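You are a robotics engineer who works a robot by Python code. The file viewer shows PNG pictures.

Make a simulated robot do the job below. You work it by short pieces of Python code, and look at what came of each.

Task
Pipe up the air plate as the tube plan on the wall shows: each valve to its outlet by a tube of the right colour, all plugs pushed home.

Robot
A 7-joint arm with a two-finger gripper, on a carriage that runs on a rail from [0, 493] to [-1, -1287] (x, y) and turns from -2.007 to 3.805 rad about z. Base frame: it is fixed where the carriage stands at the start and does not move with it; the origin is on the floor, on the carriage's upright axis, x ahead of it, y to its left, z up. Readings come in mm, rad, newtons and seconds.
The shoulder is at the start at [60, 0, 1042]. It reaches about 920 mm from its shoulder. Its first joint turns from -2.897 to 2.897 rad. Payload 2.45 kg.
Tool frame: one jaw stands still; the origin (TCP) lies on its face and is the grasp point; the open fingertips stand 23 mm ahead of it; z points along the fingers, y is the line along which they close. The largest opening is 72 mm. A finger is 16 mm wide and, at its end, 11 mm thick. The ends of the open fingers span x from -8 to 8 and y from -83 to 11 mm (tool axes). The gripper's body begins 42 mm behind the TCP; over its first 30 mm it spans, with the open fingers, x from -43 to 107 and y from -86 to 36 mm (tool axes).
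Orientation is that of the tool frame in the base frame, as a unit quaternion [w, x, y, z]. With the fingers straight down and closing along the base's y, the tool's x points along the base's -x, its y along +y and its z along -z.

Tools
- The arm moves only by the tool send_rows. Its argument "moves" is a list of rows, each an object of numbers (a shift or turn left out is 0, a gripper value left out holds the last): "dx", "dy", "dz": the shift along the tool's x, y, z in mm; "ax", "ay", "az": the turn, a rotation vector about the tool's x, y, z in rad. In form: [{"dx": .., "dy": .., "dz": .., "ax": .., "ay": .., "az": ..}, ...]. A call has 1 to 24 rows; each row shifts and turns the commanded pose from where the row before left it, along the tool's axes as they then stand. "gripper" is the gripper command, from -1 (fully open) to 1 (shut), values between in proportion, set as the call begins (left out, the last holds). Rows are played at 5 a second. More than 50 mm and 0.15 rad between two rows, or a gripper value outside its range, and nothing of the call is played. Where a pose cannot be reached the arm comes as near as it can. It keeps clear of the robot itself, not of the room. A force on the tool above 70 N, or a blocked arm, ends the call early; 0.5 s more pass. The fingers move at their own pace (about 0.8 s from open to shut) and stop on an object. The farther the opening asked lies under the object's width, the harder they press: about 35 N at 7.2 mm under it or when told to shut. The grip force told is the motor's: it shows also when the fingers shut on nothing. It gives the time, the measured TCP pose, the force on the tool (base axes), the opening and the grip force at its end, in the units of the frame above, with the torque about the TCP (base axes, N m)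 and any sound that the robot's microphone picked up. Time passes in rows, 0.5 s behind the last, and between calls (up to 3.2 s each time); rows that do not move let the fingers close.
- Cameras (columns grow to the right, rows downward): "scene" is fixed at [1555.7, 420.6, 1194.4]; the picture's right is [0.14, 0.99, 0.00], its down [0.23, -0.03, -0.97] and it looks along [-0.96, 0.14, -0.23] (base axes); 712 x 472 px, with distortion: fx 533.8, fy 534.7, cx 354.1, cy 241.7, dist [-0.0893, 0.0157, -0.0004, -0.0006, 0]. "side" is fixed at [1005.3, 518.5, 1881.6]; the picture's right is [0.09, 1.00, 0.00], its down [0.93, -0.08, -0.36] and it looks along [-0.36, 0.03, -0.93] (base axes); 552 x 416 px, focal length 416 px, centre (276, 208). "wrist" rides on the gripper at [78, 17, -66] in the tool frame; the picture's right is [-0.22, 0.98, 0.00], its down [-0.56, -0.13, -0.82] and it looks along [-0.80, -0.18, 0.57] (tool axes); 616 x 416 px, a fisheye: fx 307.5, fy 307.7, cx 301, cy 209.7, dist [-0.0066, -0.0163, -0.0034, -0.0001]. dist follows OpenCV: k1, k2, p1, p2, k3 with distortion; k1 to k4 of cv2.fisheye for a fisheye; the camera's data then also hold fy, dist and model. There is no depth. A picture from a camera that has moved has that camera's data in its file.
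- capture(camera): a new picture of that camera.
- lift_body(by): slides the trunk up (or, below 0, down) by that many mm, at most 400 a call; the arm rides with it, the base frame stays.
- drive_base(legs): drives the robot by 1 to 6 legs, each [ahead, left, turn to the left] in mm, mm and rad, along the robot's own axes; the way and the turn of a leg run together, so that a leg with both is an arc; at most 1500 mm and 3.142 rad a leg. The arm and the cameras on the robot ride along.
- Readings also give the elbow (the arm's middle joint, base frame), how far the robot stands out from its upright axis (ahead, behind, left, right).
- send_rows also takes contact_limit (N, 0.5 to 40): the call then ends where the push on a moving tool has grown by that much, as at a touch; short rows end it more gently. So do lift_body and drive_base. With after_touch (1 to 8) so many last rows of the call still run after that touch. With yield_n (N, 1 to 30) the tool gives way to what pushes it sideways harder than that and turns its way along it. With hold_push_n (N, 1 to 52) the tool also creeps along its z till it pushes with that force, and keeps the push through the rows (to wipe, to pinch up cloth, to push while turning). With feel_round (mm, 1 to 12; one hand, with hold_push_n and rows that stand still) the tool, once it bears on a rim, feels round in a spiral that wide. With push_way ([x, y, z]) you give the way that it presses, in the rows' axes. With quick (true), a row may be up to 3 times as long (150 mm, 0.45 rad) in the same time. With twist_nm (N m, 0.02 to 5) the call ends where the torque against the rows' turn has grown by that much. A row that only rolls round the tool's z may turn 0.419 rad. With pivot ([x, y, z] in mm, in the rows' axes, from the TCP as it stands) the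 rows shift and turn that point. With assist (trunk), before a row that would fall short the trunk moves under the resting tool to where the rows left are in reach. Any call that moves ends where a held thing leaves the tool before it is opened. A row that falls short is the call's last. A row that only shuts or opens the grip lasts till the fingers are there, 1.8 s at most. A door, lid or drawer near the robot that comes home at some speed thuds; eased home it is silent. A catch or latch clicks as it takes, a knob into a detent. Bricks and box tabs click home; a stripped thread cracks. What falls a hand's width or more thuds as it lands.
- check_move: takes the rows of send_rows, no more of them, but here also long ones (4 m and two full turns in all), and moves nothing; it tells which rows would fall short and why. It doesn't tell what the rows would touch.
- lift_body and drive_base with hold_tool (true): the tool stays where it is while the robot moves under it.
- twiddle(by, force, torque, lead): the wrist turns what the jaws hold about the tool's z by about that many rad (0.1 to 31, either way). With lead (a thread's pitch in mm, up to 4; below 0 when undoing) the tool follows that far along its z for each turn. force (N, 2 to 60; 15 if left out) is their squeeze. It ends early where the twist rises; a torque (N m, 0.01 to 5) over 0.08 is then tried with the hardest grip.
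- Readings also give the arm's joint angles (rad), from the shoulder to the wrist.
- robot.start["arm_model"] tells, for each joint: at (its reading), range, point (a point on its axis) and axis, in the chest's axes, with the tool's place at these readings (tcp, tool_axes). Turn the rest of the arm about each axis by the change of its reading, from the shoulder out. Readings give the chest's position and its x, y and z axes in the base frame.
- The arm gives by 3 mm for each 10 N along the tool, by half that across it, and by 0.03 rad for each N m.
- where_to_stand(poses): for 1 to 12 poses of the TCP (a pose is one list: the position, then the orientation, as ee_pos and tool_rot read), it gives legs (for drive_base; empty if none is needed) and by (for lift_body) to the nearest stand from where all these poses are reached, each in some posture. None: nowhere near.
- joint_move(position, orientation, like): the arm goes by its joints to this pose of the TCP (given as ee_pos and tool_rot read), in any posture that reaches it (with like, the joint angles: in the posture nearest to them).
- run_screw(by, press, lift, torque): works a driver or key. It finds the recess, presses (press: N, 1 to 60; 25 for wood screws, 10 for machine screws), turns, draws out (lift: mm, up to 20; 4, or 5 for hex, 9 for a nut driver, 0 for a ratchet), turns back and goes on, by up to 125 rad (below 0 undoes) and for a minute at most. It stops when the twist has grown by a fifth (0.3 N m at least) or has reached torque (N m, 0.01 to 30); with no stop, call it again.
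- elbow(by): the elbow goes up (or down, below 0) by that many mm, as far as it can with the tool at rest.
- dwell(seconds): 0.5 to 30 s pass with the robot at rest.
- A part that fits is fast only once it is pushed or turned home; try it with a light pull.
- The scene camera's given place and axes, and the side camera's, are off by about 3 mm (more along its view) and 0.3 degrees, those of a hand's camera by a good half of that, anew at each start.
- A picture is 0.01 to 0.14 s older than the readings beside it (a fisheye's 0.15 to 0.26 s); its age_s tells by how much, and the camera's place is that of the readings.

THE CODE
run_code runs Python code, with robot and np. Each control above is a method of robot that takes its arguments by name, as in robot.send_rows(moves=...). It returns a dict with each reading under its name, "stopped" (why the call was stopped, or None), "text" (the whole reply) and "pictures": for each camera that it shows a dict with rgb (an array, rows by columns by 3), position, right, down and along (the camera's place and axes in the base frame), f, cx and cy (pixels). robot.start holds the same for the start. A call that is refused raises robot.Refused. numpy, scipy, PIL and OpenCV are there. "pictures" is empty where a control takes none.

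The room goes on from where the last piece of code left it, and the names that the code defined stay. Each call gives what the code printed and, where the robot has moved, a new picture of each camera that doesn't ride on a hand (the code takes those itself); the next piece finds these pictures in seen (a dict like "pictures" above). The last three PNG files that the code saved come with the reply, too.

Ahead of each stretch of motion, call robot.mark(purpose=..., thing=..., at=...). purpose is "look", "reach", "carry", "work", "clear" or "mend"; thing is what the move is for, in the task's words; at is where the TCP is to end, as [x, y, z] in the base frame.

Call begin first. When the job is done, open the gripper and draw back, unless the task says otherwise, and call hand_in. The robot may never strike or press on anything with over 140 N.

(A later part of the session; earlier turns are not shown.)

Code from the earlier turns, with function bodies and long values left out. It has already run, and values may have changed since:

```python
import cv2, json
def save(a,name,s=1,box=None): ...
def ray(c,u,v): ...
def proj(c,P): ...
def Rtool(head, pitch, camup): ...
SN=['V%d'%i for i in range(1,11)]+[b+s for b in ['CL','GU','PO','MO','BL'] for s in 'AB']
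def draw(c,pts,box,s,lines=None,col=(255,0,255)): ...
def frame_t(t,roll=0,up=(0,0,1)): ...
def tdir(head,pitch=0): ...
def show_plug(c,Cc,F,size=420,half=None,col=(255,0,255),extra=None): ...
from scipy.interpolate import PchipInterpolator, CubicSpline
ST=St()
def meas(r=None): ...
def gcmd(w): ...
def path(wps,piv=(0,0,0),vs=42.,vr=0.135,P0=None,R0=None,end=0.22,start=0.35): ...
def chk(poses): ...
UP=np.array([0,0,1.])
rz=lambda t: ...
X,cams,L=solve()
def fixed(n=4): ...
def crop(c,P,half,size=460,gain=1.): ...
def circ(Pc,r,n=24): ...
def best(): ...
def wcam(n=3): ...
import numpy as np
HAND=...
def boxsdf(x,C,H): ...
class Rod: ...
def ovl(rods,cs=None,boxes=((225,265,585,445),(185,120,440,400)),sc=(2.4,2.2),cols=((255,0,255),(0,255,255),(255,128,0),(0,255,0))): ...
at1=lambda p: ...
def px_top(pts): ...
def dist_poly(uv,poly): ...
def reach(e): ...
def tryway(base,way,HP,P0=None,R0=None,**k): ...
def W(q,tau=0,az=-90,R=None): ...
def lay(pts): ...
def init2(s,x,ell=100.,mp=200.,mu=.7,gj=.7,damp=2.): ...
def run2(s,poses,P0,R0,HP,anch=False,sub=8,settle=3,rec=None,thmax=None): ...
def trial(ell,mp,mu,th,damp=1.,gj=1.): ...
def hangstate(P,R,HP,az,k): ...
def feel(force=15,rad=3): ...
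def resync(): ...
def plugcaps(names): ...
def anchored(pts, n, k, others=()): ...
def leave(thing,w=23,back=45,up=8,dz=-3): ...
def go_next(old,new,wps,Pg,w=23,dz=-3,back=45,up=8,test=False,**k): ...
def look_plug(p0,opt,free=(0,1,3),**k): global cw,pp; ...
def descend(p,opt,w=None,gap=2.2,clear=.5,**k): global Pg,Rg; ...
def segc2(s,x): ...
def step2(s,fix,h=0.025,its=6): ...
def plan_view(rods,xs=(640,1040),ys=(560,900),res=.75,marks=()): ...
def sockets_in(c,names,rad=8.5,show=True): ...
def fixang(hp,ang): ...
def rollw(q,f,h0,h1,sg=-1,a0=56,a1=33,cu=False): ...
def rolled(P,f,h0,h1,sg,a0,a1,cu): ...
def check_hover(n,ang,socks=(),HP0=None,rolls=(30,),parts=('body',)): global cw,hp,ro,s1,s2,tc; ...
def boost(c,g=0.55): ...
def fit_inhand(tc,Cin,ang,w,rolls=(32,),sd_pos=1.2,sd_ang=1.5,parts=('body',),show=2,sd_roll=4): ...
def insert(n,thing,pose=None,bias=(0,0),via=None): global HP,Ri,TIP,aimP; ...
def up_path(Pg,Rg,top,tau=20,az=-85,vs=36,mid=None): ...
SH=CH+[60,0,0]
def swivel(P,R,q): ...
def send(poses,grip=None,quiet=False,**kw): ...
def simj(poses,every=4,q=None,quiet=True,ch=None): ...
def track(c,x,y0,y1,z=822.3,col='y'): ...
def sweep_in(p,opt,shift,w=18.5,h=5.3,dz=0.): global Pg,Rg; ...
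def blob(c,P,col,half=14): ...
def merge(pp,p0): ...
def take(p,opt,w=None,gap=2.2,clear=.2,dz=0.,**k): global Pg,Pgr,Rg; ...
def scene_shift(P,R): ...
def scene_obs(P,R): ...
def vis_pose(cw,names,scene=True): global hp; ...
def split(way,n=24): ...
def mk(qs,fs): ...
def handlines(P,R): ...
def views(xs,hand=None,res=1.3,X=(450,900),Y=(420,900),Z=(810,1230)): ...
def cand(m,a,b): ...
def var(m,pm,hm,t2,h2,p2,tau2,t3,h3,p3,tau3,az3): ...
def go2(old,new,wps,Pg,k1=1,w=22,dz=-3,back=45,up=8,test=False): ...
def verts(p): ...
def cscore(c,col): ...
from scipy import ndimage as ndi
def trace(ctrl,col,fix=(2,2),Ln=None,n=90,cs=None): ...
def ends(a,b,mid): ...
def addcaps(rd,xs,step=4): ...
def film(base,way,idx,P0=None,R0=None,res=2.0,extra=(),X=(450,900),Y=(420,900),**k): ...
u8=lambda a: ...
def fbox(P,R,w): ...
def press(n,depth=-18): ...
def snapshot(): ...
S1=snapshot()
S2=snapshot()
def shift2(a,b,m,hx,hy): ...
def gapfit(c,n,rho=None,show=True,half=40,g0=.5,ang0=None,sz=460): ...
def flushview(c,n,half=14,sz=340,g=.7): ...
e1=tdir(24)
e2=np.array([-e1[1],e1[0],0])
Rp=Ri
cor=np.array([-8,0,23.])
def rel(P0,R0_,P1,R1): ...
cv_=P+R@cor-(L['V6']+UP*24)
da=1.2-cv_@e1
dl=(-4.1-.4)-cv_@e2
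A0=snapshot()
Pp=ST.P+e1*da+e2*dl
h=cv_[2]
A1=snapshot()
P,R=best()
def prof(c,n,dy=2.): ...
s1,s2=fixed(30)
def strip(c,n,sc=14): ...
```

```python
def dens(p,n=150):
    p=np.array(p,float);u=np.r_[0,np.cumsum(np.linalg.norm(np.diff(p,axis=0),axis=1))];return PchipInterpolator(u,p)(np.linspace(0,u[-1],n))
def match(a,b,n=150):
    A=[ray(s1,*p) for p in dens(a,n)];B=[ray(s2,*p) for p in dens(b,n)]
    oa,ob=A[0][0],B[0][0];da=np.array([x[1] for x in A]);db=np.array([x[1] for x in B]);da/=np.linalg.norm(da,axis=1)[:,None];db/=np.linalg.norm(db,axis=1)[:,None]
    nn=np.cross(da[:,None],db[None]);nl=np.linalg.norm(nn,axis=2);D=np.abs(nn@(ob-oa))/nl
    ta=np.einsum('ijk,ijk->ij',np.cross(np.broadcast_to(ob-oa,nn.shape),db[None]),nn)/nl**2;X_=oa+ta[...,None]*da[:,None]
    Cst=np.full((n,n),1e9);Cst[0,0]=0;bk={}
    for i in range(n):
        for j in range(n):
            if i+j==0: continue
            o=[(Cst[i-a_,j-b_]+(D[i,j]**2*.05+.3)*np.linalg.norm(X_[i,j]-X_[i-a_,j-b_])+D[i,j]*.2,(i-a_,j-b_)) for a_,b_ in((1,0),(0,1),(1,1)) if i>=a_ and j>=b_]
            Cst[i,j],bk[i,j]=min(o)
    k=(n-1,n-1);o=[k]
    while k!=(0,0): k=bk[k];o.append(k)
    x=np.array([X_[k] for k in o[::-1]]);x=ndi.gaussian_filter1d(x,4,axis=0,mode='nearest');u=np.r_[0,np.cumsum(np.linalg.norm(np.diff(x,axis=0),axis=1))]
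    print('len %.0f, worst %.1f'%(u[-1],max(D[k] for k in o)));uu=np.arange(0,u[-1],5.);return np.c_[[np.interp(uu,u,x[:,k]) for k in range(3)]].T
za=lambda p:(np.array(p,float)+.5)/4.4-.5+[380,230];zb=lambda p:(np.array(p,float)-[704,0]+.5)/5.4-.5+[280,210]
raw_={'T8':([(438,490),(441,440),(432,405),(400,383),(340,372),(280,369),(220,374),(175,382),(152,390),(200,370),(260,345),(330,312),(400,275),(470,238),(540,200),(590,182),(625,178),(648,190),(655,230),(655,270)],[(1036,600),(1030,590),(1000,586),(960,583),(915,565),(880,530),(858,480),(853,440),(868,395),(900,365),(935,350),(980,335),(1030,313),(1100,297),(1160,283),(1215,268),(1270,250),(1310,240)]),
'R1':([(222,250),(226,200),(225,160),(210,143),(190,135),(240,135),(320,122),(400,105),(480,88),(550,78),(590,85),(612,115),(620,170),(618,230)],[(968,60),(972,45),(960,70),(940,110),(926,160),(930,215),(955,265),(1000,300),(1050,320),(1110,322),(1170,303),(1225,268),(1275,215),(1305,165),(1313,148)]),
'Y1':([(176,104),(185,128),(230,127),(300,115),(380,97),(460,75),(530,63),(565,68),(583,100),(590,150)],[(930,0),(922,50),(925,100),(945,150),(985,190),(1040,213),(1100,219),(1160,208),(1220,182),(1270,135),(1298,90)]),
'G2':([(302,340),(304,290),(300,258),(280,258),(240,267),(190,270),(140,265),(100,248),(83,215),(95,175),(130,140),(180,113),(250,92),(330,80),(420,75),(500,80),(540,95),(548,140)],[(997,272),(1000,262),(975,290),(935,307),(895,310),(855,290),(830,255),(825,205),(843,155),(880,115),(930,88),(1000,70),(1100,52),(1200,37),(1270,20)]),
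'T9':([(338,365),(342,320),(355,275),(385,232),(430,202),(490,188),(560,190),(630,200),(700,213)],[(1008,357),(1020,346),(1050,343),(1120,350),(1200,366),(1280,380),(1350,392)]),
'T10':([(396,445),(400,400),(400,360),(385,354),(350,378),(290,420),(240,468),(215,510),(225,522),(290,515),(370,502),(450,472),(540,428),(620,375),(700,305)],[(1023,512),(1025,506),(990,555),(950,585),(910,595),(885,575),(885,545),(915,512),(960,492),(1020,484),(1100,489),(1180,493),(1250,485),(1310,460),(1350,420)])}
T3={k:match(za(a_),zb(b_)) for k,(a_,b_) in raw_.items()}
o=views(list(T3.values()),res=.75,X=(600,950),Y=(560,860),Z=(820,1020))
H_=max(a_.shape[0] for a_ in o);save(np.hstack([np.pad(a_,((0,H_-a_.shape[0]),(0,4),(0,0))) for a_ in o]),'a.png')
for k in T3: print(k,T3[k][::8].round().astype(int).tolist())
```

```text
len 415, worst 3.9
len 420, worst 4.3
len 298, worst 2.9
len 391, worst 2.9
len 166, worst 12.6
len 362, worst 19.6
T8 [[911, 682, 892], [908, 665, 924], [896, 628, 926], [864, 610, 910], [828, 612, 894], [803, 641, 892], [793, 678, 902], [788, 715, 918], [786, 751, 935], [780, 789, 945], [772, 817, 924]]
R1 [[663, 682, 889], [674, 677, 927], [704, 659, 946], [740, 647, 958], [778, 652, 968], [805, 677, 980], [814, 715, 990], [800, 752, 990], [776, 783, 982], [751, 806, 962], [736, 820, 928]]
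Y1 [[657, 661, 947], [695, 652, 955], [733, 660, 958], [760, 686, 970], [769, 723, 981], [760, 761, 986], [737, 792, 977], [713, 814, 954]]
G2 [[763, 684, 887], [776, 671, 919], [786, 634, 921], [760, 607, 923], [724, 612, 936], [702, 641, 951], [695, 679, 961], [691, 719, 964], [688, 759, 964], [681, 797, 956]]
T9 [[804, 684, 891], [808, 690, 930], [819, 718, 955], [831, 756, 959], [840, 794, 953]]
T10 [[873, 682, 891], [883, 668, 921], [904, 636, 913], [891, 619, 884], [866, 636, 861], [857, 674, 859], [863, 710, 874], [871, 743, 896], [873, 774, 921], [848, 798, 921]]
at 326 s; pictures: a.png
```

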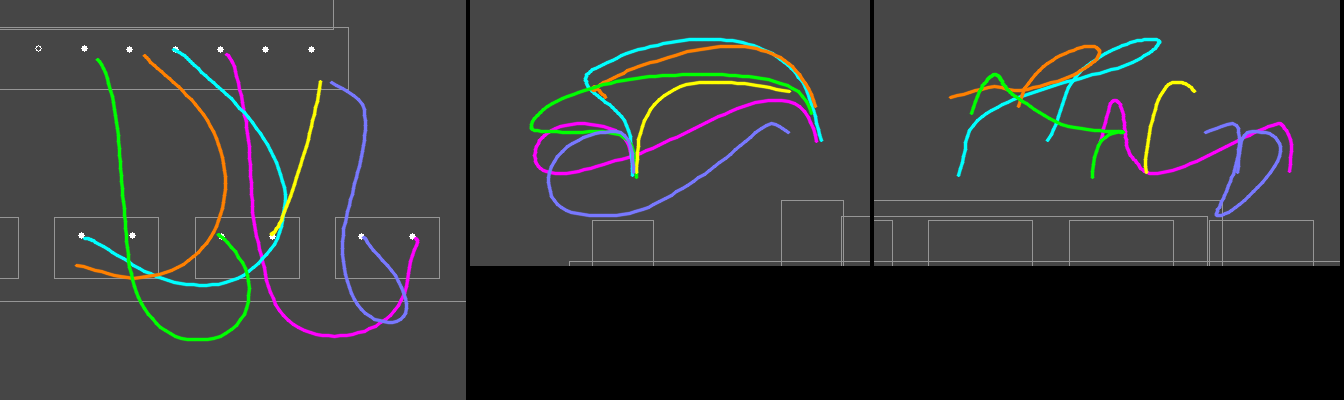

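```python
def hboxes(w): return [HAND[0],HAND[1],HAND[2],HAND[3],HAND[4],((0,-w-5.5,-10),(8,5.5,33)),HAND[6]]
def clear(P,R,pts,w,each=False):
    q_=(pts-P)@R;o=[]
    for i,(c_,h_) in enumerate(hboxes(w)):
        if i==3: d=np.c_[np.hypot(q_[:,0],q_[:,1])-38,np.abs(q_[:,2]-c_[2])-h_[2]]
        else: d=np.abs(q_-c_)-h_
        o.append((np.linalg.norm(np.maximum(d,0),axis=1)+np.minimum(d.max(1),0)).min())
    return np.array(o) if each else min(o)
def plugpts(n): return np.array([L[n]+[5*np.cos(a),5*np.sin(a),h] for a in np.arange(6)*1.047 for h in (2,12,22)]+[L[n]+UP*h for h in (28,33)])
obs={k:v for k,v in T3.items()};obs['T9']=T3['T9'][4:]
obs['plugs']=np.vstack([plugpts(n) for n in ('MOA','BLA','POB','POA','BLB')])
obs['R2']=np.array(lay([L['POB']+UP*30,(700,675,915),(712,650,905),(708,615,860),(670,590,826),(600,592,823)]))
allp=np.vstack(list(obs.values()))
out=[]
for camup in (True,False):
  for hd in range(20,111,5):
    for pt in range(15,76,5):
      for rl in range(-60,61,15):
        R_=Rtool(hd,pt,camup)@rz(rl);yv=R_[:,1]*[1,1,0];yv/=np.linalg.norm(yv)
        c_=np.array([-8 if camup else 8,0,23.])
        P_=L['MOB']+UP*24+yv*4.6-R_@c_;wr=P_-R_[:,2]*181.6
        r1,r2=np.linalg.norm(wr-SH),np.linalg.norm(wr-[60,490,1043])
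        if r2>720: continue
        lo=min(cs[:,2].min() for cs in handlines(P_,R_))
        if lo<835: continue
        for w_ in (10,18,30):
            m=min(clear(P_-R_[:,2]*s_+UP*min(s_,6),R_,allp,w_) for s_ in (0,8,16,26,38,52,70,90))
            out.append((m-2.2,camup,hd,pt,rl,w_,r1,r2))
out=np.array(sorted(out,reverse=True));print(out[:14]);print(out[out[:,6]<722][:8])
```

```text
[[ -6.1   1.   80.   15.  -30.   30.  743.  718.2]
 [ -6.1   1.   80.   15.  -30.   18.  743.  718.2]
 [ -6.1   1.   80.   15.  -30.   10.  743.  718.2]
 [ -6.4   0.   70.   50.  -45.   30.  739.4 694.8]
 [ -6.4   0.   70.   50.  -45.   18.  739.4 694.8]
 [ -6.4   0.   70.   50.  -45.   10.  739.4 694.8]
 [ -6.8   0.   60.   45.  -45.   30.  714.5 668.4]
 [ -6.8   0.   60.   45.  -45.   18.  714.5 668.4]
 [ -6.8   0.   60.   45.  -45.   10.  714.5 668.4]
 [ -7.    0.   80.   40.   30.   30.  755.3 719.4]
 [ -7.    0.   80.   40.   30.   18.  755.3 719.4]
 [ -7.    0.   80.   40.   30.   10.  755.3 719.4]
 [ -7.2   0.   75.   55.  -45.   30.  756.3 710.2]
 [ -7.2   0.   75.   55.  -45.   18.  756.3 710.2]]
[[ -6.8   0.   60.   45.  -45.   30.  714.5 668.4]
 [ -6.8   0.   60.   45.  -45.   18.  714.5 668.4]
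 [ -6.8   0.   60.   45.  -45.   10.  714.5 668.4]
 [ -7.4   0.   60.   45.  -30.   30.  716.7 670.4]
 [ -7.4   0.   60.   45.  -30.   18.  716.7 670.4]
 [ -7.4   0.   60.   45.  -30.   10.  716.7 670.4]
 [ -7.9   0.   55.   40.  -30.   30.  700.  653.4]
 [ -7.9   0.   55.   40.  -30.   18.  700.  653.4]]
at 326 s; pictures: none, as the robot has not moved
```

```python
def pose_press(n,camup,hd,pt,rl,off=4.6):
    R_=Rtool(hd,pt,camup)@rz(rl);yv=R_[:,1]*[1,1,0];yv/=np.linalg.norm(yv);c_=np.array([-8 if camup else 8,0,23.])
    return L[n]+UP*24+yv*off-R_@c_,R_
ims=[]
for a_ in ((True,80,15,-30),(False,60,45,-45),(True,65,25,-30),(True,70,20,-45),(True,65,35,0)):
    P_,R_=pose_press('MOB',*a_);print(a_,'reach',round(np.linalg.norm(P_-R_[:,2]*181.6-SH)))
    for k,v in obs.items():
        c_=np.min([clear(P_-R_[:,2]*s_+UP*min(s_,6),R_,v,12,True) for s_ in (0,8,16,26,38,52,70,90)],0)-2.2
        if c_.min()<3: print('   ',k,c_)
    o=views(list(T3.values()),(P_,R_),res=1.1,X=(640,940),Y=(500,780),Z=(820,1060));W_=max(a.shape[1] for a in o)+3
    ims.append(np.vstack([np.pad(a,((0,3),(0,W_-a.shape[1]),(0,0))) for a in o]))
save(np.hstack(ims),'a.png')
```

```text
(True, 80, 15, -30) reach 743
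    T8 [ 1.1  1.5 84.1 23.8 -3.1  5.4 61.6]
    G2 [-6.1 30.6 49.3 -1.3  6.4  6.5 25.6]
    R2 [-4.4 70.  82.4 49.4 75.4 53.7 90.5]
(False, 60, 45, -45) reach 715
    T8 [32.8 46.8 44.9 55.9  0.8  3.8 66.9]
    R1 [-6.1 -5.3 87.3 -5.7  6.7  6.  45.1]
    Y1 [ 11.2  -6.8 103.8   2.3  26.1  34.8  60.9]
    G2 [-1.3 21.7 35.2 -1.7 -3.6  3.1 10.9]
    T9 [ 33.5  41.2 102.8  63.5  15.2  -5.3  94.9]
(True, 65, 25, -30) reach 706
    T8 [16.1 13.5 83.4 39.  -4.7  4.9 75.7]
    G2 [-16.8   8.3  57.4 -14.4  -7.   -6.1  29.1]
    R2 [-16.4  52.1  81.7  32.1  65.8  43.3  78.7]
(True, 70, 20, -45) reach 714
    T8 [12.1  6.5 84.4 33.2 -6.1  9.5 72. ]
    G2 [-15.7  17.8  32.7 -12.1  -6.8   0.3  17.6]
    T9 [51.7 64.8 79.2 81.6  2.9 24.  93.2]
    R2 [-8.7 61.8 59.7 33.9 63.4 43.9 70.5]
(True, 65, 35, 0) reach 719
    T8 [14.5 20.9 88.9 42.8 -2.  -5.3 77.6]
    R1 [-13.8  41.4  15.7   4.1  29.5  16.6  30. ]
    Y1 [-11.6  55.3  53.1  25.7  55.   35.1  62.5]
    G2 [-15.3 -10.7  71.   -8.4  -1.5  -4.7  44.2]
    R2 [ -5.4  44.5 123.3  43.3  71.7  51.3 100.5]
at 326 s; pictures: a.png
```

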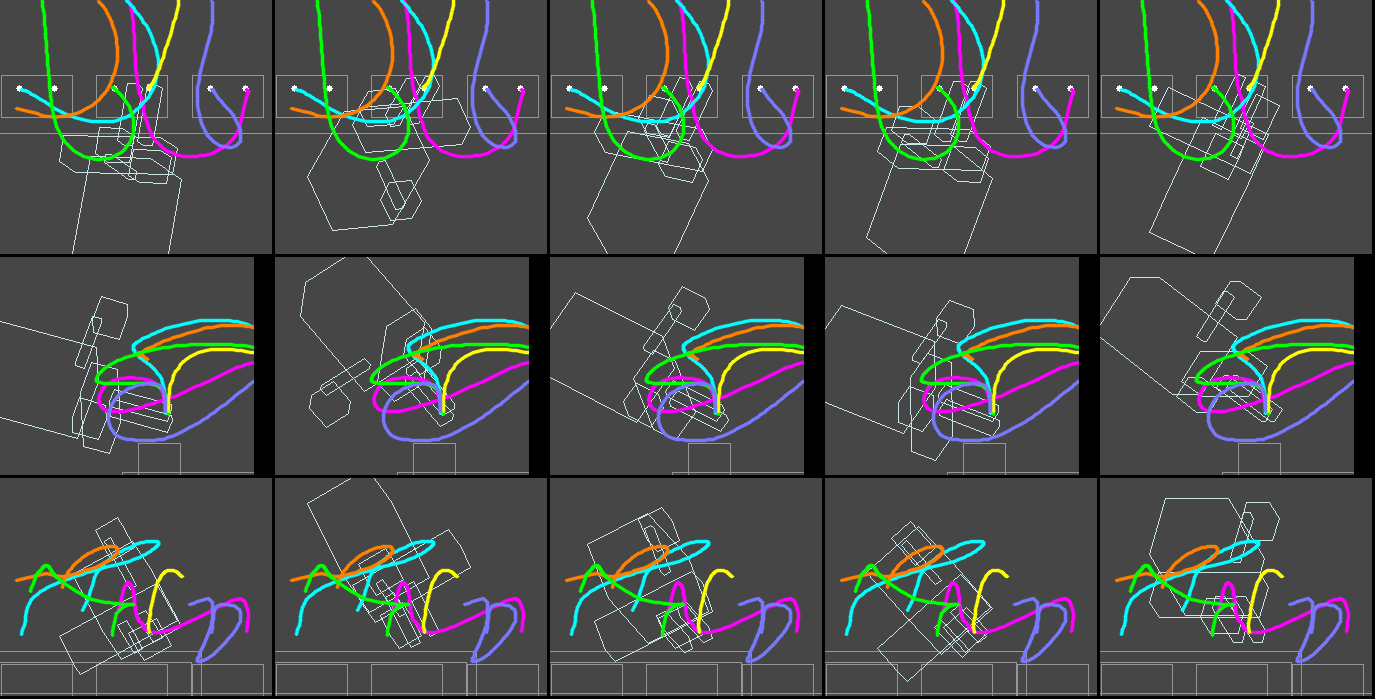

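```python
obs['T9']=T3['T9']
out=[]
for hd in range(45,76,5):
  for pt in range(25,56,5):
    for rl in range(-60,-14,5):
        P_,R_=pose_press('MOB',False,hd,pt,rl);r1=np.linalg.norm(P_-R_[:,2]*181.6-SH);sl=np.degrees(np.arcsin(-R_[2,1]))
        if r1>716 or sl>31 or min(cs[:,2].min() for cs in handlines(P_,R_))<838: continue
        pen=[min(clear(P_-R_[:,2]*s_+UP*min(s_,6),R_,v,20) for s_ in (0,8,16,26,38,52,70,90))-2.2 for v in obs.values()]
        out.append((np.minimum(np.array(pen)-3,0).sum(),hd,pt,rl,r1,sl,*pen))
out=np.array(sorted(out,reverse=True));print(list(obs));np.set_printoptions(linewidth=200);print(out[:12])
```

```text
['T8', 'R1', 'Y1', 'G2', 'T9', 'T10', 'plugs', 'R2']
[[-31.7  65.   40.  -30.  715.8  22.5  -1.7 -11.8   0.4  -6.6   3.3  39.4  13.7  29.6]
 [-32.4  60.   45.  -40.  715.2  27.   -0.3  -5.9  -5.7  -4.7  -0.9  41.2  12.5  28.4]
 [-32.6  60.   45.  -35.  716.   23.9  -1.6  -6.1  -5.2  -5.7   1.2  40.   13.5  29. ]
 [-32.7  60.   40.  -30.  707.4  22.5  -1.5  -9.   -2.7  -7.5   3.6  39.8  13.4  25.6]
 [-32.9  60.   40.  -25.  708.1  18.9  -2.6  -9.6  -1.1  -7.6   5.1  38.5  13.5  24.7]
 [-33.1  55.   40.  -20.  701.4  15.2  -3.3  -9.2  -2.2  -6.3   4.3  38.   13.1  19.8]
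 [-33.3  65.   40.  -35.  715.1  26.1  -0.5 -11.8  -0.2  -7.1   1.3  40.8  12.9  28.7]
 [-33.3  60.   45.  -45.  714.5  30.    0.8  -6.1  -6.8  -3.6  -2.6  42.5  11.1  26.6]
 [-33.3  60.   40.  -20.  708.7  15.2  -3.7 -11.5   1.2  -7.4   4.4  37.3  13.6  24.4]
 [-33.5  60.   40.  -15.  709.4  11.4  -4.7 -11.7   1.9  -7.    3.7  36.2  13.9  24. ]
 [-33.7  55.   40.  -25.  700.7  18.9  -2.3  -8.4  -4.4  -6.6   5.   39.2  12.9  20.5]
 [-34.3  60.   40.  -35.  706.7  26.1  -0.5  -8.4  -4.   -8.1   1.6  41.2  12.7  25.4]]
at 326 s; pictures: none, as the robot has not moved
```

```python
off=best()[0]-ST.P
Pp,Rp2=pose_press('GUB',True,6,33.3,0,off=6.2);Pp=Pp+[0.3,1.0,0];f1=tdir(6)
wp=[(ST.P+UP*5-e2*1.5,Rp),(ST.P-e1*58+UP*20-e2*1.5,Rp),(np.array([555,745,955.]),Rtool(15,33.3,True)),(Pp-f1*42+UP*22,Rp2),(Pp+UP*6,Rp2)]
way=path(wp,vs=36,end=.15);print(len(way),chk(way));simj(way)
riser=np.array([L['GUB']+UP*h for h in range(20,90,5)])
print([round(clear(P_,R_,np.vstack([riser,T3['Y1'],T3['G2'],T3['R1']]),26)) for P_,R_ in way])
robot.mark(purpose='mend',thing='yellow tube (plug in GUN B)',at=[float(v) for v in Pp])
r=send(way)
cw=wcam(4);s1,s2=fixed(5);P,R=best()
cv_=P+R@cor-(L['GUB']+UP*24);f2=np.array([-f1[1],f1[0],0]);print('corner - plug top',cv_@f1,cv_@f2,cv_[2])
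save(np.hstack([u8(show_plug(boost(cw,.7),L['GUB']+UP*12.7,frame_t(-UP,np.radians(24)),600,70,extra=fbox(P,R,28)[:1])),u8(show_plug(boost(s1,.8),L['GUB']+UP*12,frame_t(-UP,np.radians(24)),600,26,extra=fbox(P,R,28)[:1]))]),'a.png')
```

```text
11 every row is in reach
elbow ymax 503 zmin 1169, mast 229, reach 484..661, step 0.16, qmin [-0.5  0.9  0.5  1.1 -2.5  0.7 -1.6] qmax [-0.4  1.2  0.6  1.9 -2.2  1.2 -1. ]
[8, 12, 29, 48, 65, 49, 28, 33, 13, 6, 5]
t 328.2 P [579.7 673.5 906.1] err [-0.2 -3.3  1.4] [-1.  3. -3.] F [-0.5, 0.0, 0.4] T [0.01, 0.0, -0.01] w 28.3 0.0 | 
corner - plug top -0.0237028377299899 -7.134485313118285 6.402667378339174
at 328 s; pictures: scene, side, a.png
```

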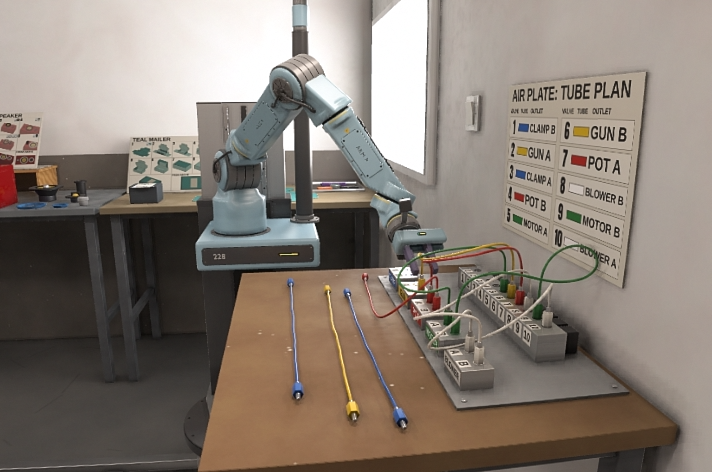

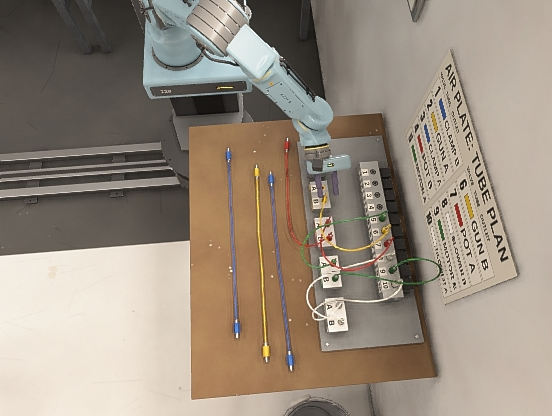

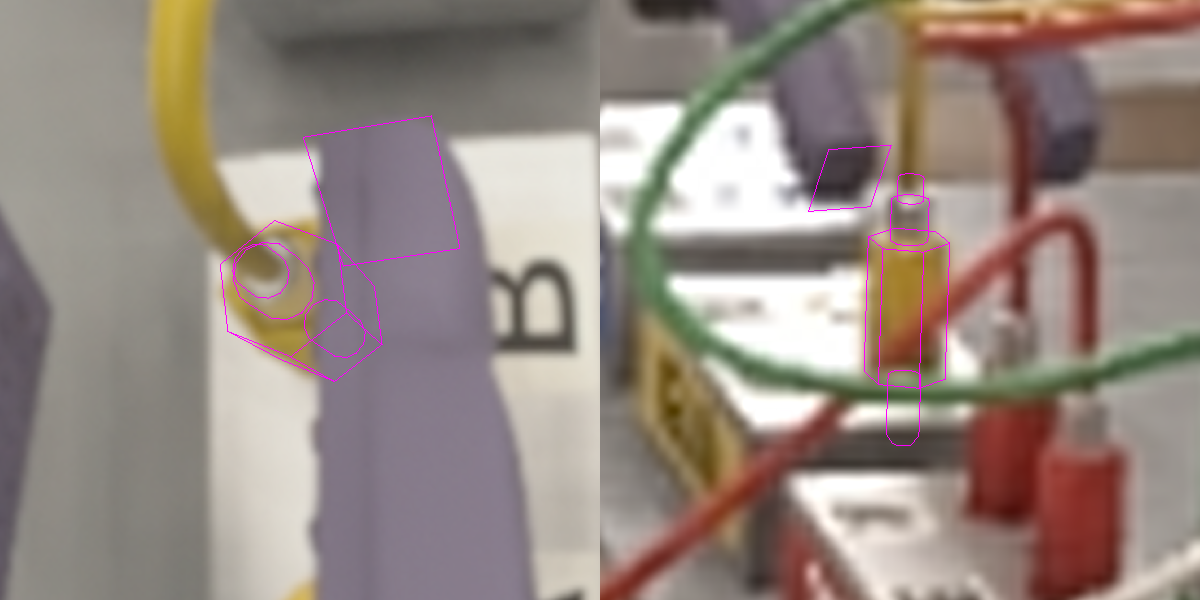

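```python
A0=fixed(16)[0];Pq=ST.P+f1*.7+f2*3.1;h=cv_[2]+1.2
r=send([(ST.P+f1*.5+f2*1.6-UP*2.5,Rp2),(Pq-UP*4.5,Rp2)]+[(Pq-UP*k,Rp2) for k in np.linspace(4.5,h+8,5)[1:]],contact_limit=11)
A1=fixed(16)[0];cw=wcam(3);P,R=best();cv_=P+R@cor-(L['GUB']+UP*24);print('corner - plug top',cv_@f1,cv_@f2,cv_[2])
for c in (A0,A1): print([(n,prof(c,n,3.)) for n in ('GUB','POB','V5','V6','V7')])
save(np.hstack([crop(boost(S,.8),L['GUB']+UP*16,16,450)[0] for S in (A0,A1)]+[crop(boost(cw,.6),L['GUB']+UP*16,55,450)[0]]),'a.png')
```

```text
t 329.9 P [580.4 677.  898.8] err [ 0.1 -2.9  0. ] [ 1. -1. -2.] F [0.7, -0.3, 2.6] T [0.0, 0.01, -0.02] w 28.3 0.0 | stopped in row 6: the force on the tool changed by as much as was asked; the commanded pose now lies on the row's line, as far along as the tool got
corner - plug top 1.318183378695633 -3.850373961963319 -0.026856536649120244
[('GUB', np.float64(25.25)), ('POB', np.float64(25.25)), ('V5', np.float64(22.75)), ('V6', np.float64(24.5)), ('V7', np.float64(24.5))]
[('GUB', np.float64(24.25)), ('POB', np.float64(25.5)), ('V5', np.float64(23.0)), ('V6', np.float64(24.5)), ('V7', np.float64(24.5))]
at 330 s; pictures: scene, side, a.png
```

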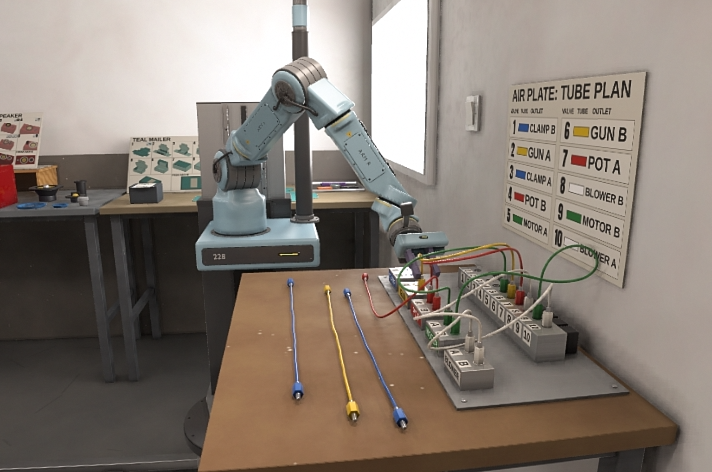

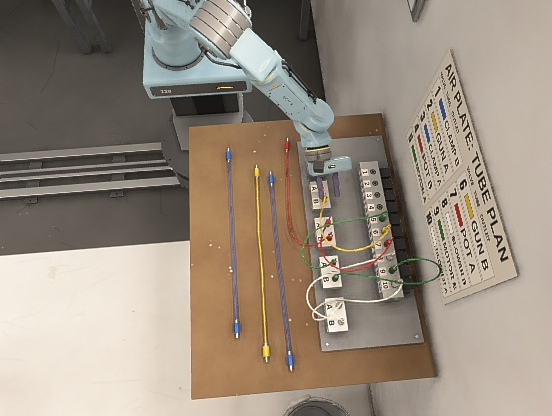

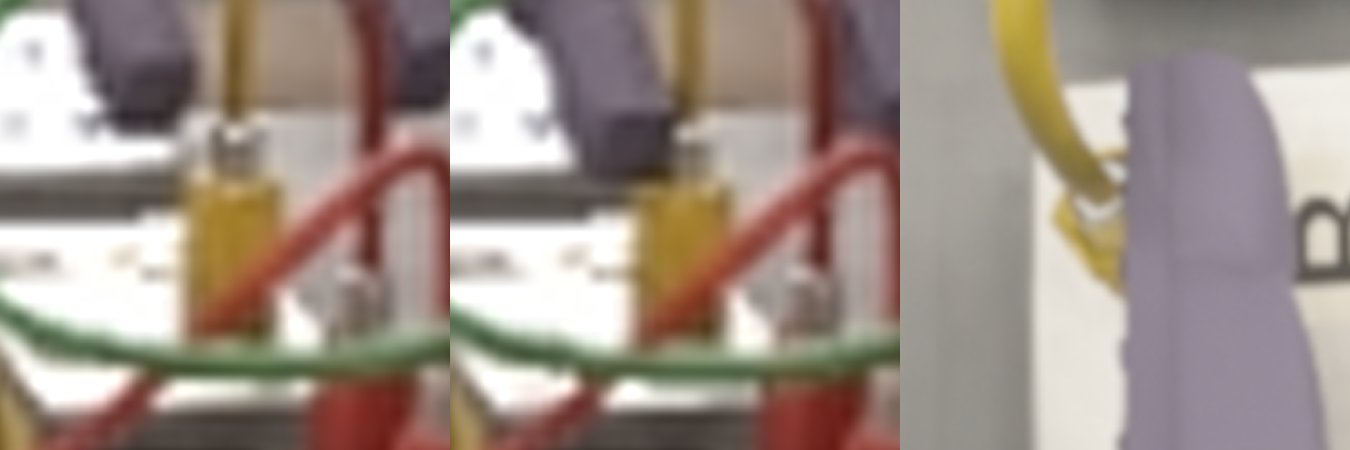

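```python
PB,RB=pose_press('MOB',False,60,42,-28);zB=RB[:,2]
def rr_(P,f): return (np.array(P,float),Rtool(6+54*f**1.5,33.3+8.7*f,True)@rz(152*f))
PS=PB-zB*85+UP*8
wp=[(ST.P+UP*5-f2*1.5,Rp2),(ST.P-f1*40+UP*25,Rp2),rr_((545,600,985),.2),rr_((640,520,1010),.6),rr_(PS+[-25,-35,25],.93),(PS,RB)]
way=path(wp,vs=46,vr=.148,end=.2);print(len(way),PS,chk(way+[(PB,RB)]));o=simj(way+path([(PB,RB)],P0=PS,R0=RB),quiet=False)
allt=np.vstack([riser]+list(obs.values()))
print([round(clear(P_,R_,allt,24)) for P_,R_ in way]);print([round(min(cs[:,2].min() for cs in handlines(P_,R_))) for P_,R_ in way])
```

```text
19 [758.4 620.6 964.9] every row is in reach
[[  -0.44    0.92    0.5     1.82   -2.46    1.12   -1.03  512.18  362.9   462.75 1262.36  235.1 ]
 [  -0.18    0.72    0.69    2.08   -2.49    1.07   -0.63  442.26  339.73  377.34 1329.16  246.15]
 [   0.25    0.75    0.96    2.09   -2.56    0.8    -0.17  439.69  352.43  260.11 1323.59  272.8 ]
 [   0.35    0.89    1.      1.79   -2.06    0.39   -0.12  520.27  378.51  218.34 1283.07  286.68]
 [   0.22    1.24    1.19    1.25   -1.16    0.57   -0.89  638.    446.51  251.69 1161.96  293.05]
 [   0.07    1.39    1.22    0.97   -1.12    0.68   -1.03  682.    462.75  309.73 1104.15  285.08]
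 [  -0.07    1.5     1.25    0.72   -1.1     0.74   -1.19  711.21  462.03  365.56 1059.61  274.58]]
elbow ymax 465 zmin 1060, mast 232, reach 429..711, step 0.38, qmin [-0.5  0.7  0.5  0.7 -2.6  0.3 -1.2] qmax [ 0.4  1.5  1.3  2.1 -1.1  1.2 -0.1]
[4, 29, 31, 42, 58, 76, 93, 111, 117, 124, 121, 115, 101, 82, 62, 43, 29, 11, 10]
[891, 903, 931, 946, 957, 965, 970, 975, 980, 983, 986, 986, 984, 980, 975, 960, 944, 930, 925]
at 330 s; pictures: scene, side
```

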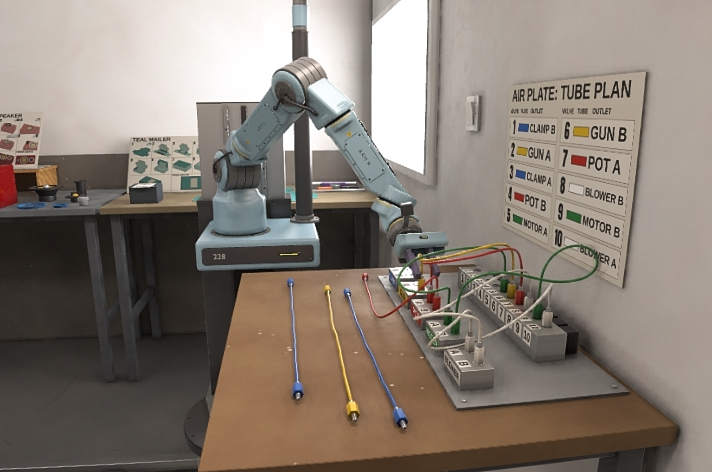

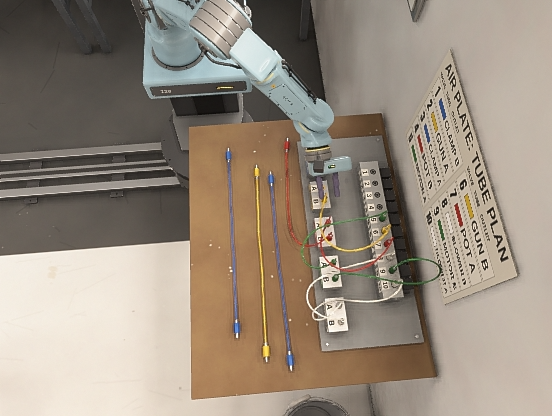

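```python
def toolview(P_,R_,w,res=.3):
    cols=dict(T8=(255,255,255),R1=(255,60,60),Y1=(255,220,0),G2=(0,255,0),T9=(0,160,120),T10=(170,170,170),R2=(255,120,120),plugs=(120,120,255));o=[]
    for i,j,A,B in ((1,0,(-95,50),(-70,110)),(2,0,(-110,50),(-70,110)),(2,1,(-110,50),(-100,80))):
        im=np.full((int((B[1]-B[0])/res),int((A[1]-A[0])/res),3),50,np.uint8);f=lambda p:np.c_[(p[:,i]-A[0])/res,(p[:,j]-B[0])/res].round().astype(np.int32)
        for c_,h_ in hboxes(w): q_=f(np.array([np.subtract(c_,h_),np.add(c_,h_)],float));cv2.rectangle(im,tuple(q_[0]),tuple(q_[1]),(150,200,200),1)
        for k,v in list(obs.items())+[('plugs',plugpts('MOB'))]:
            q_=(v-P_)@R_
            for a_,z_ in zip(f(q_),q_[:,2]):
                if z_<32 or i!=1: cv2.circle(im,tuple(a_),int(np.clip(3+(30-z_)/25,2,8)) if i==1 else 3,cols[k],-1)
        o.append(im)
    return np.hstack([np.pad(a_,((0,0),(0,5),(0,0))) for a_ in o])
save(toolview(PB,RB,20,.34),'a.png');print(RB.T@UP)
```

```text
[-0.7 -0.3 -0.7]
at 330 s; pictures: a.png
```

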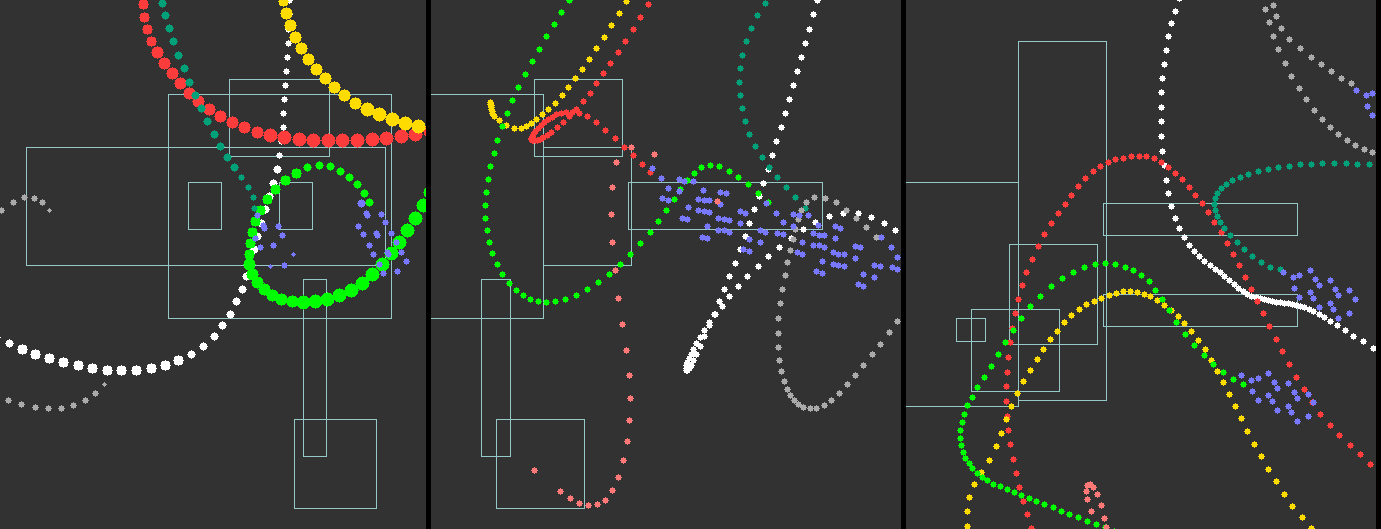

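```python
def rr_(P,f,dp=0): return (np.array(P,float),Rtool(6+54*f**1.5,33.3+8.7*f+dp,True)@rz(152*f))
wp=[(ST.P+UP*5-f2*1.5,Rp2),(ST.P-f1*40+UP*25,Rp2),rr_((545,605,985),.2,8),rr_((645,545,1005),.6,16),rr_(PS+[-25,-35,25],.93,3),(PS,RB)]
way=path(wp,vs=46,vr=.148,end=.2);print(len(way),chk(way));o=simj(way);print([round(clear(P_,R_,allt,24)) for P_,R_ in way])
robot.mark(purpose='mend',thing='green tube (plug in MOTOR B)',at=[float(v) for v in PB])
send(way[:],quiet=False);print(ST.r['joint angles'],ST.r['elbow'])
cw=wcam(8);s1,s2=fixed(5);P,R=best()
im=draw(cw,[L[k] for k in SN if (L[k]-cw['position'])@cw['along']>0],(0,0,616,416),1.4)
save(np.hstack([im,cv2.resize(crop(boost(cw,.7),L['MOB']+UP*12,36,582)[0],(582,im.shape[0]))]),'a.png')
```

```text
19 every row is in reach
elbow ymax 465 zmin 1124, mast 232, reach 456..664, step 0.14, qmin [-0.5  0.7  0.5  1.1 -2.5  0.6 -1. ] qmax [ 0.3  1.3  1.3  2.  -1.2  1.2 -0.7]
[4, 28, 31, 39, 52, 65, 77, 90, 94, 96, 93, 87, 80, 69, 53, 40, 28, 11, 10]
t 334.1 P [757.7 619.4 963.6] err [-0.7 -1.2 -1.3] [0. 6. 0.] F [-0.2, -0.5, 0.1] T [-0.01, 0.02, -0.04] w 28.3 0.1 | 
[0.147, 1.34, 1.257, 1.098, -1.166, 0.686, -0.967] [460.9, 277.8, 1127.8]
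at 334 s; pictures: scene, side, a.png
```

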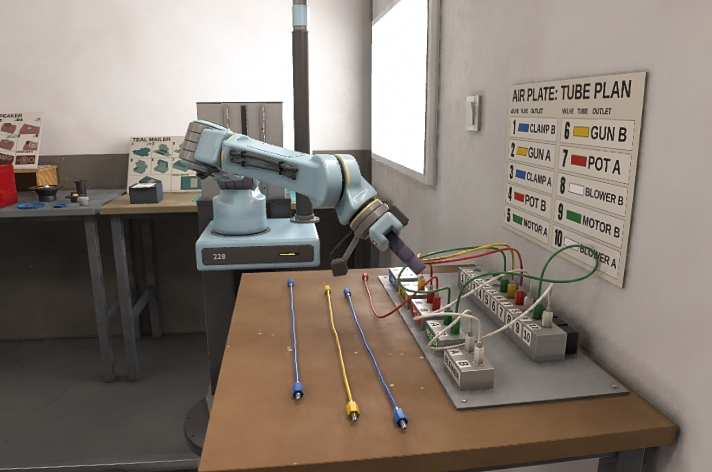

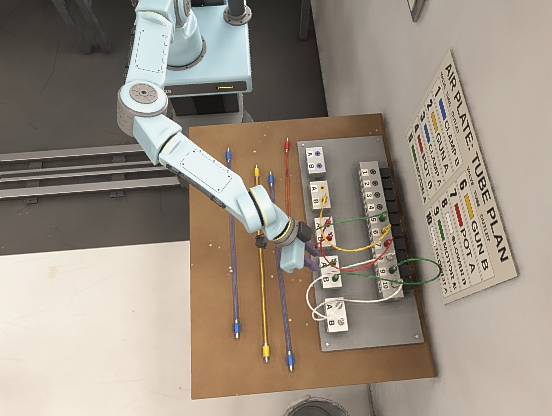

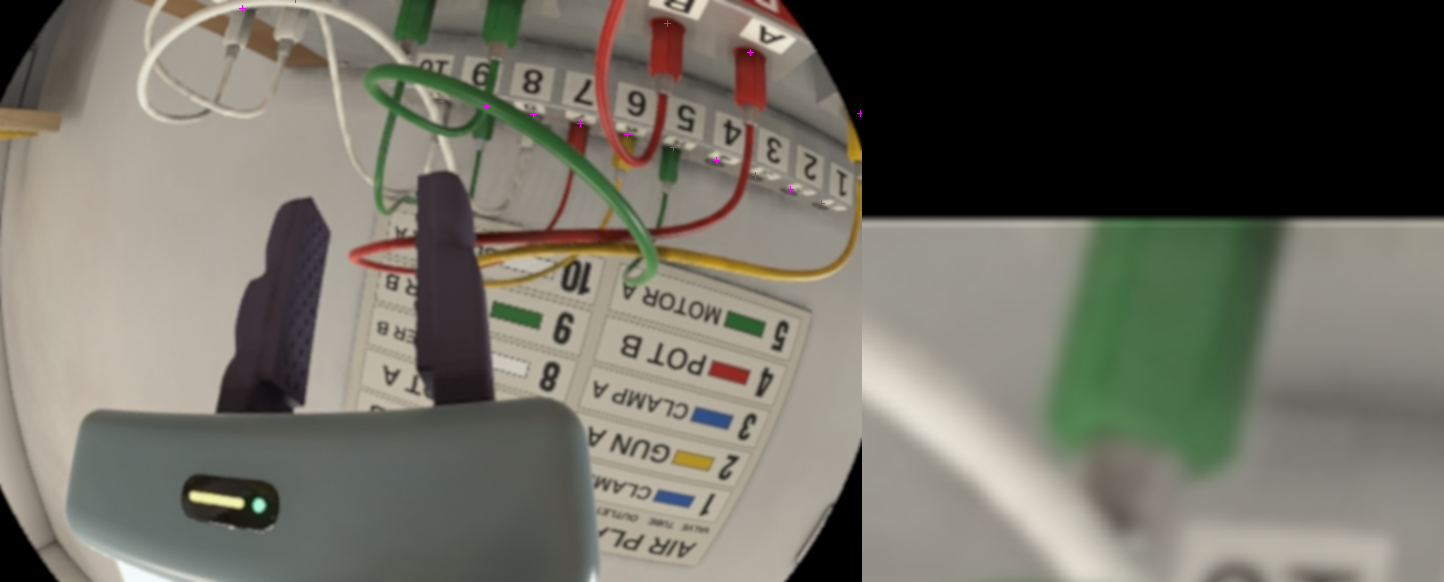

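```python
yv=RB[:,1]*[1,1,0];yv/=np.linalg.norm(yv)
way=path([(PB-zB*40+UP*6,RB),(PB-zB*9+UP*4+yv*1.5,RB)],vs=22,end=.2)
r=send(way,grip=gcmd(22),contact_limit=5)
cw=wcam(8);s1,s2=fixed(8);P,R=best();corB=np.array([8,0,23.])
cv_=P+R@corB-(L['MOB']+UP*24);g1=np.cross(UP,yv);g1*=np.sign(g1@zB);print('corner - top: along',cv_@g1,'side',cv_@yv,'up',cv_[2])
save(np.hstack([u8(show_plug(boost(cw,.7),L['MOB']+UP*12,frame_t(-UP,np.radians(24)),700,70,extra=fbox(P,R,22)[:1]+[circ(L['MOB'],8),circ(L['MOA'],8)])),crop(boost(cw,.7),L['MOB']+UP*6,45,700)[0]]),'a.png')
save(ovl([],boxes=((380,230,540,390),(280,210,400,340)),sc=(4.4,5.4)),'b.png')
```

```text
t 337.9 P [786.2 667.5 909.8] err [ 1.  -2.3 -0.3] [-2.  4.  1.] F [-0.5, -0.9, -0.4] T [0.0, 0.01, -0.03] w 22.2 0.2 | 
corner - top: along -7.367827154747826 side 7.888864764194991 up 9.307404890292446
at 338 s; pictures: scene, side, a.png, b.png
```

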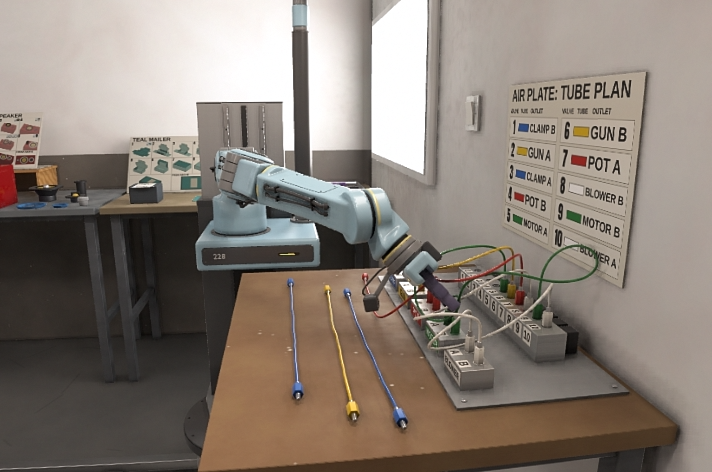

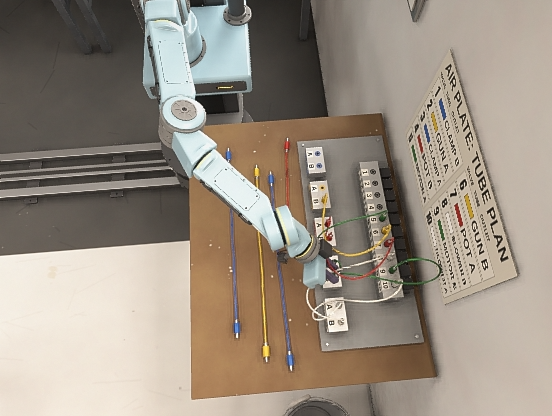

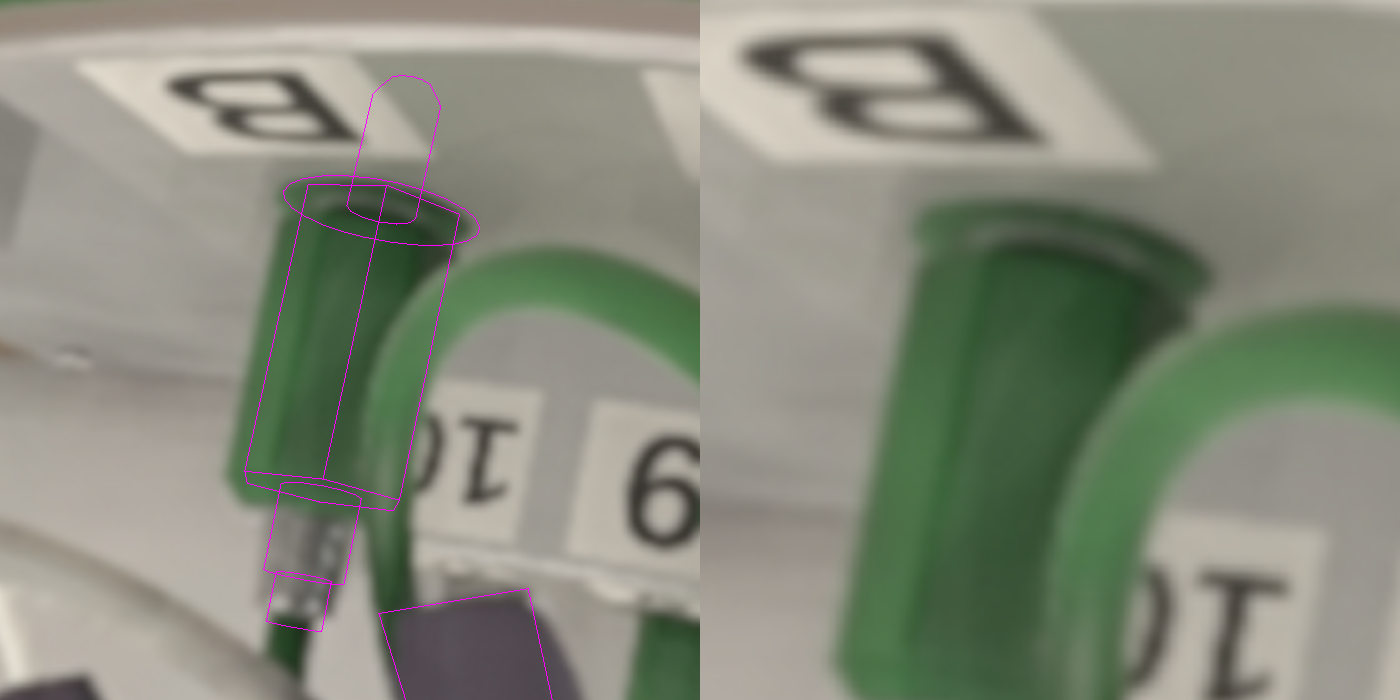

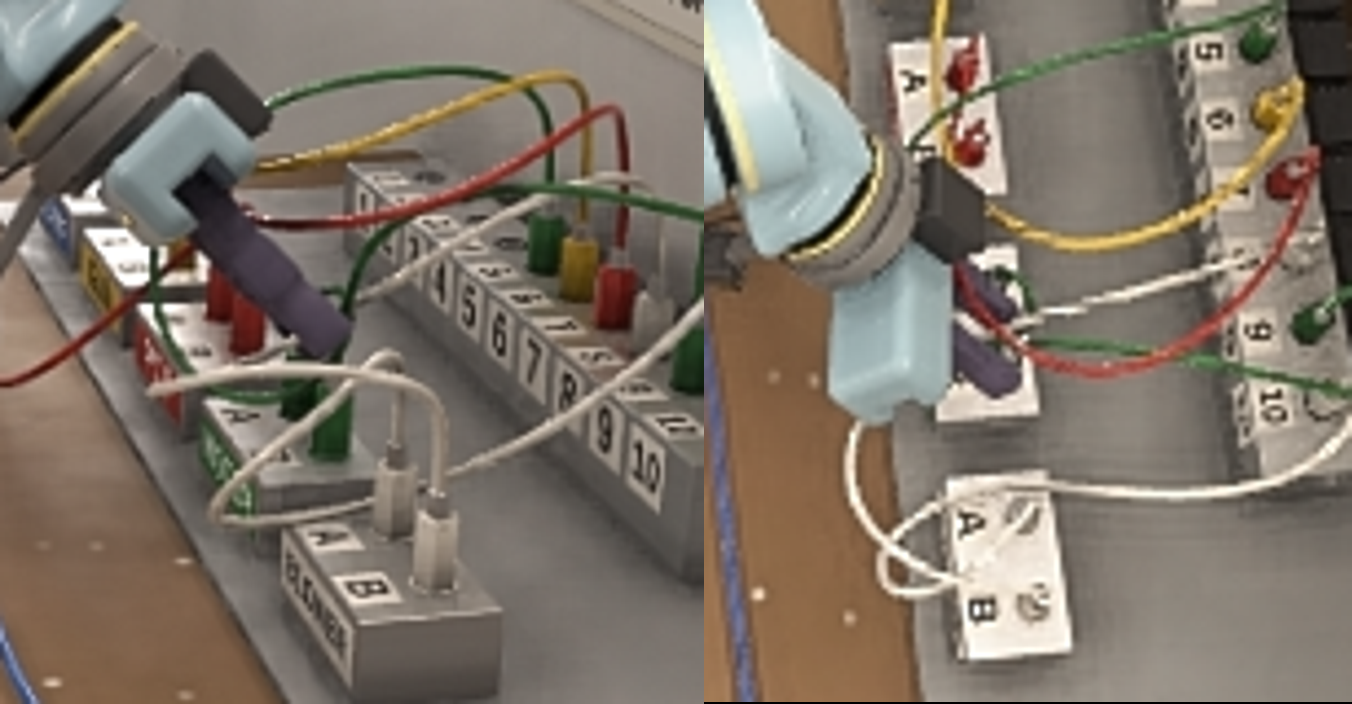

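```python
save(np.hstack([cv2.resize(u8(boost(cw,.7)['rgb'][:330,130:560]),None,fx=2.1,fy=2.1,interpolation=cv2.INTER_CUBIC)[:690],np.vstack([crop(boost(s1,.7),L['MOB']+[-15,-10,30],26,345)[0],crop(boost(s2,.7),L['MOB']+[-15,-10,30],20,345)[0]])]),'a.png')
```

```text
at 338 s; pictures: a.png
```

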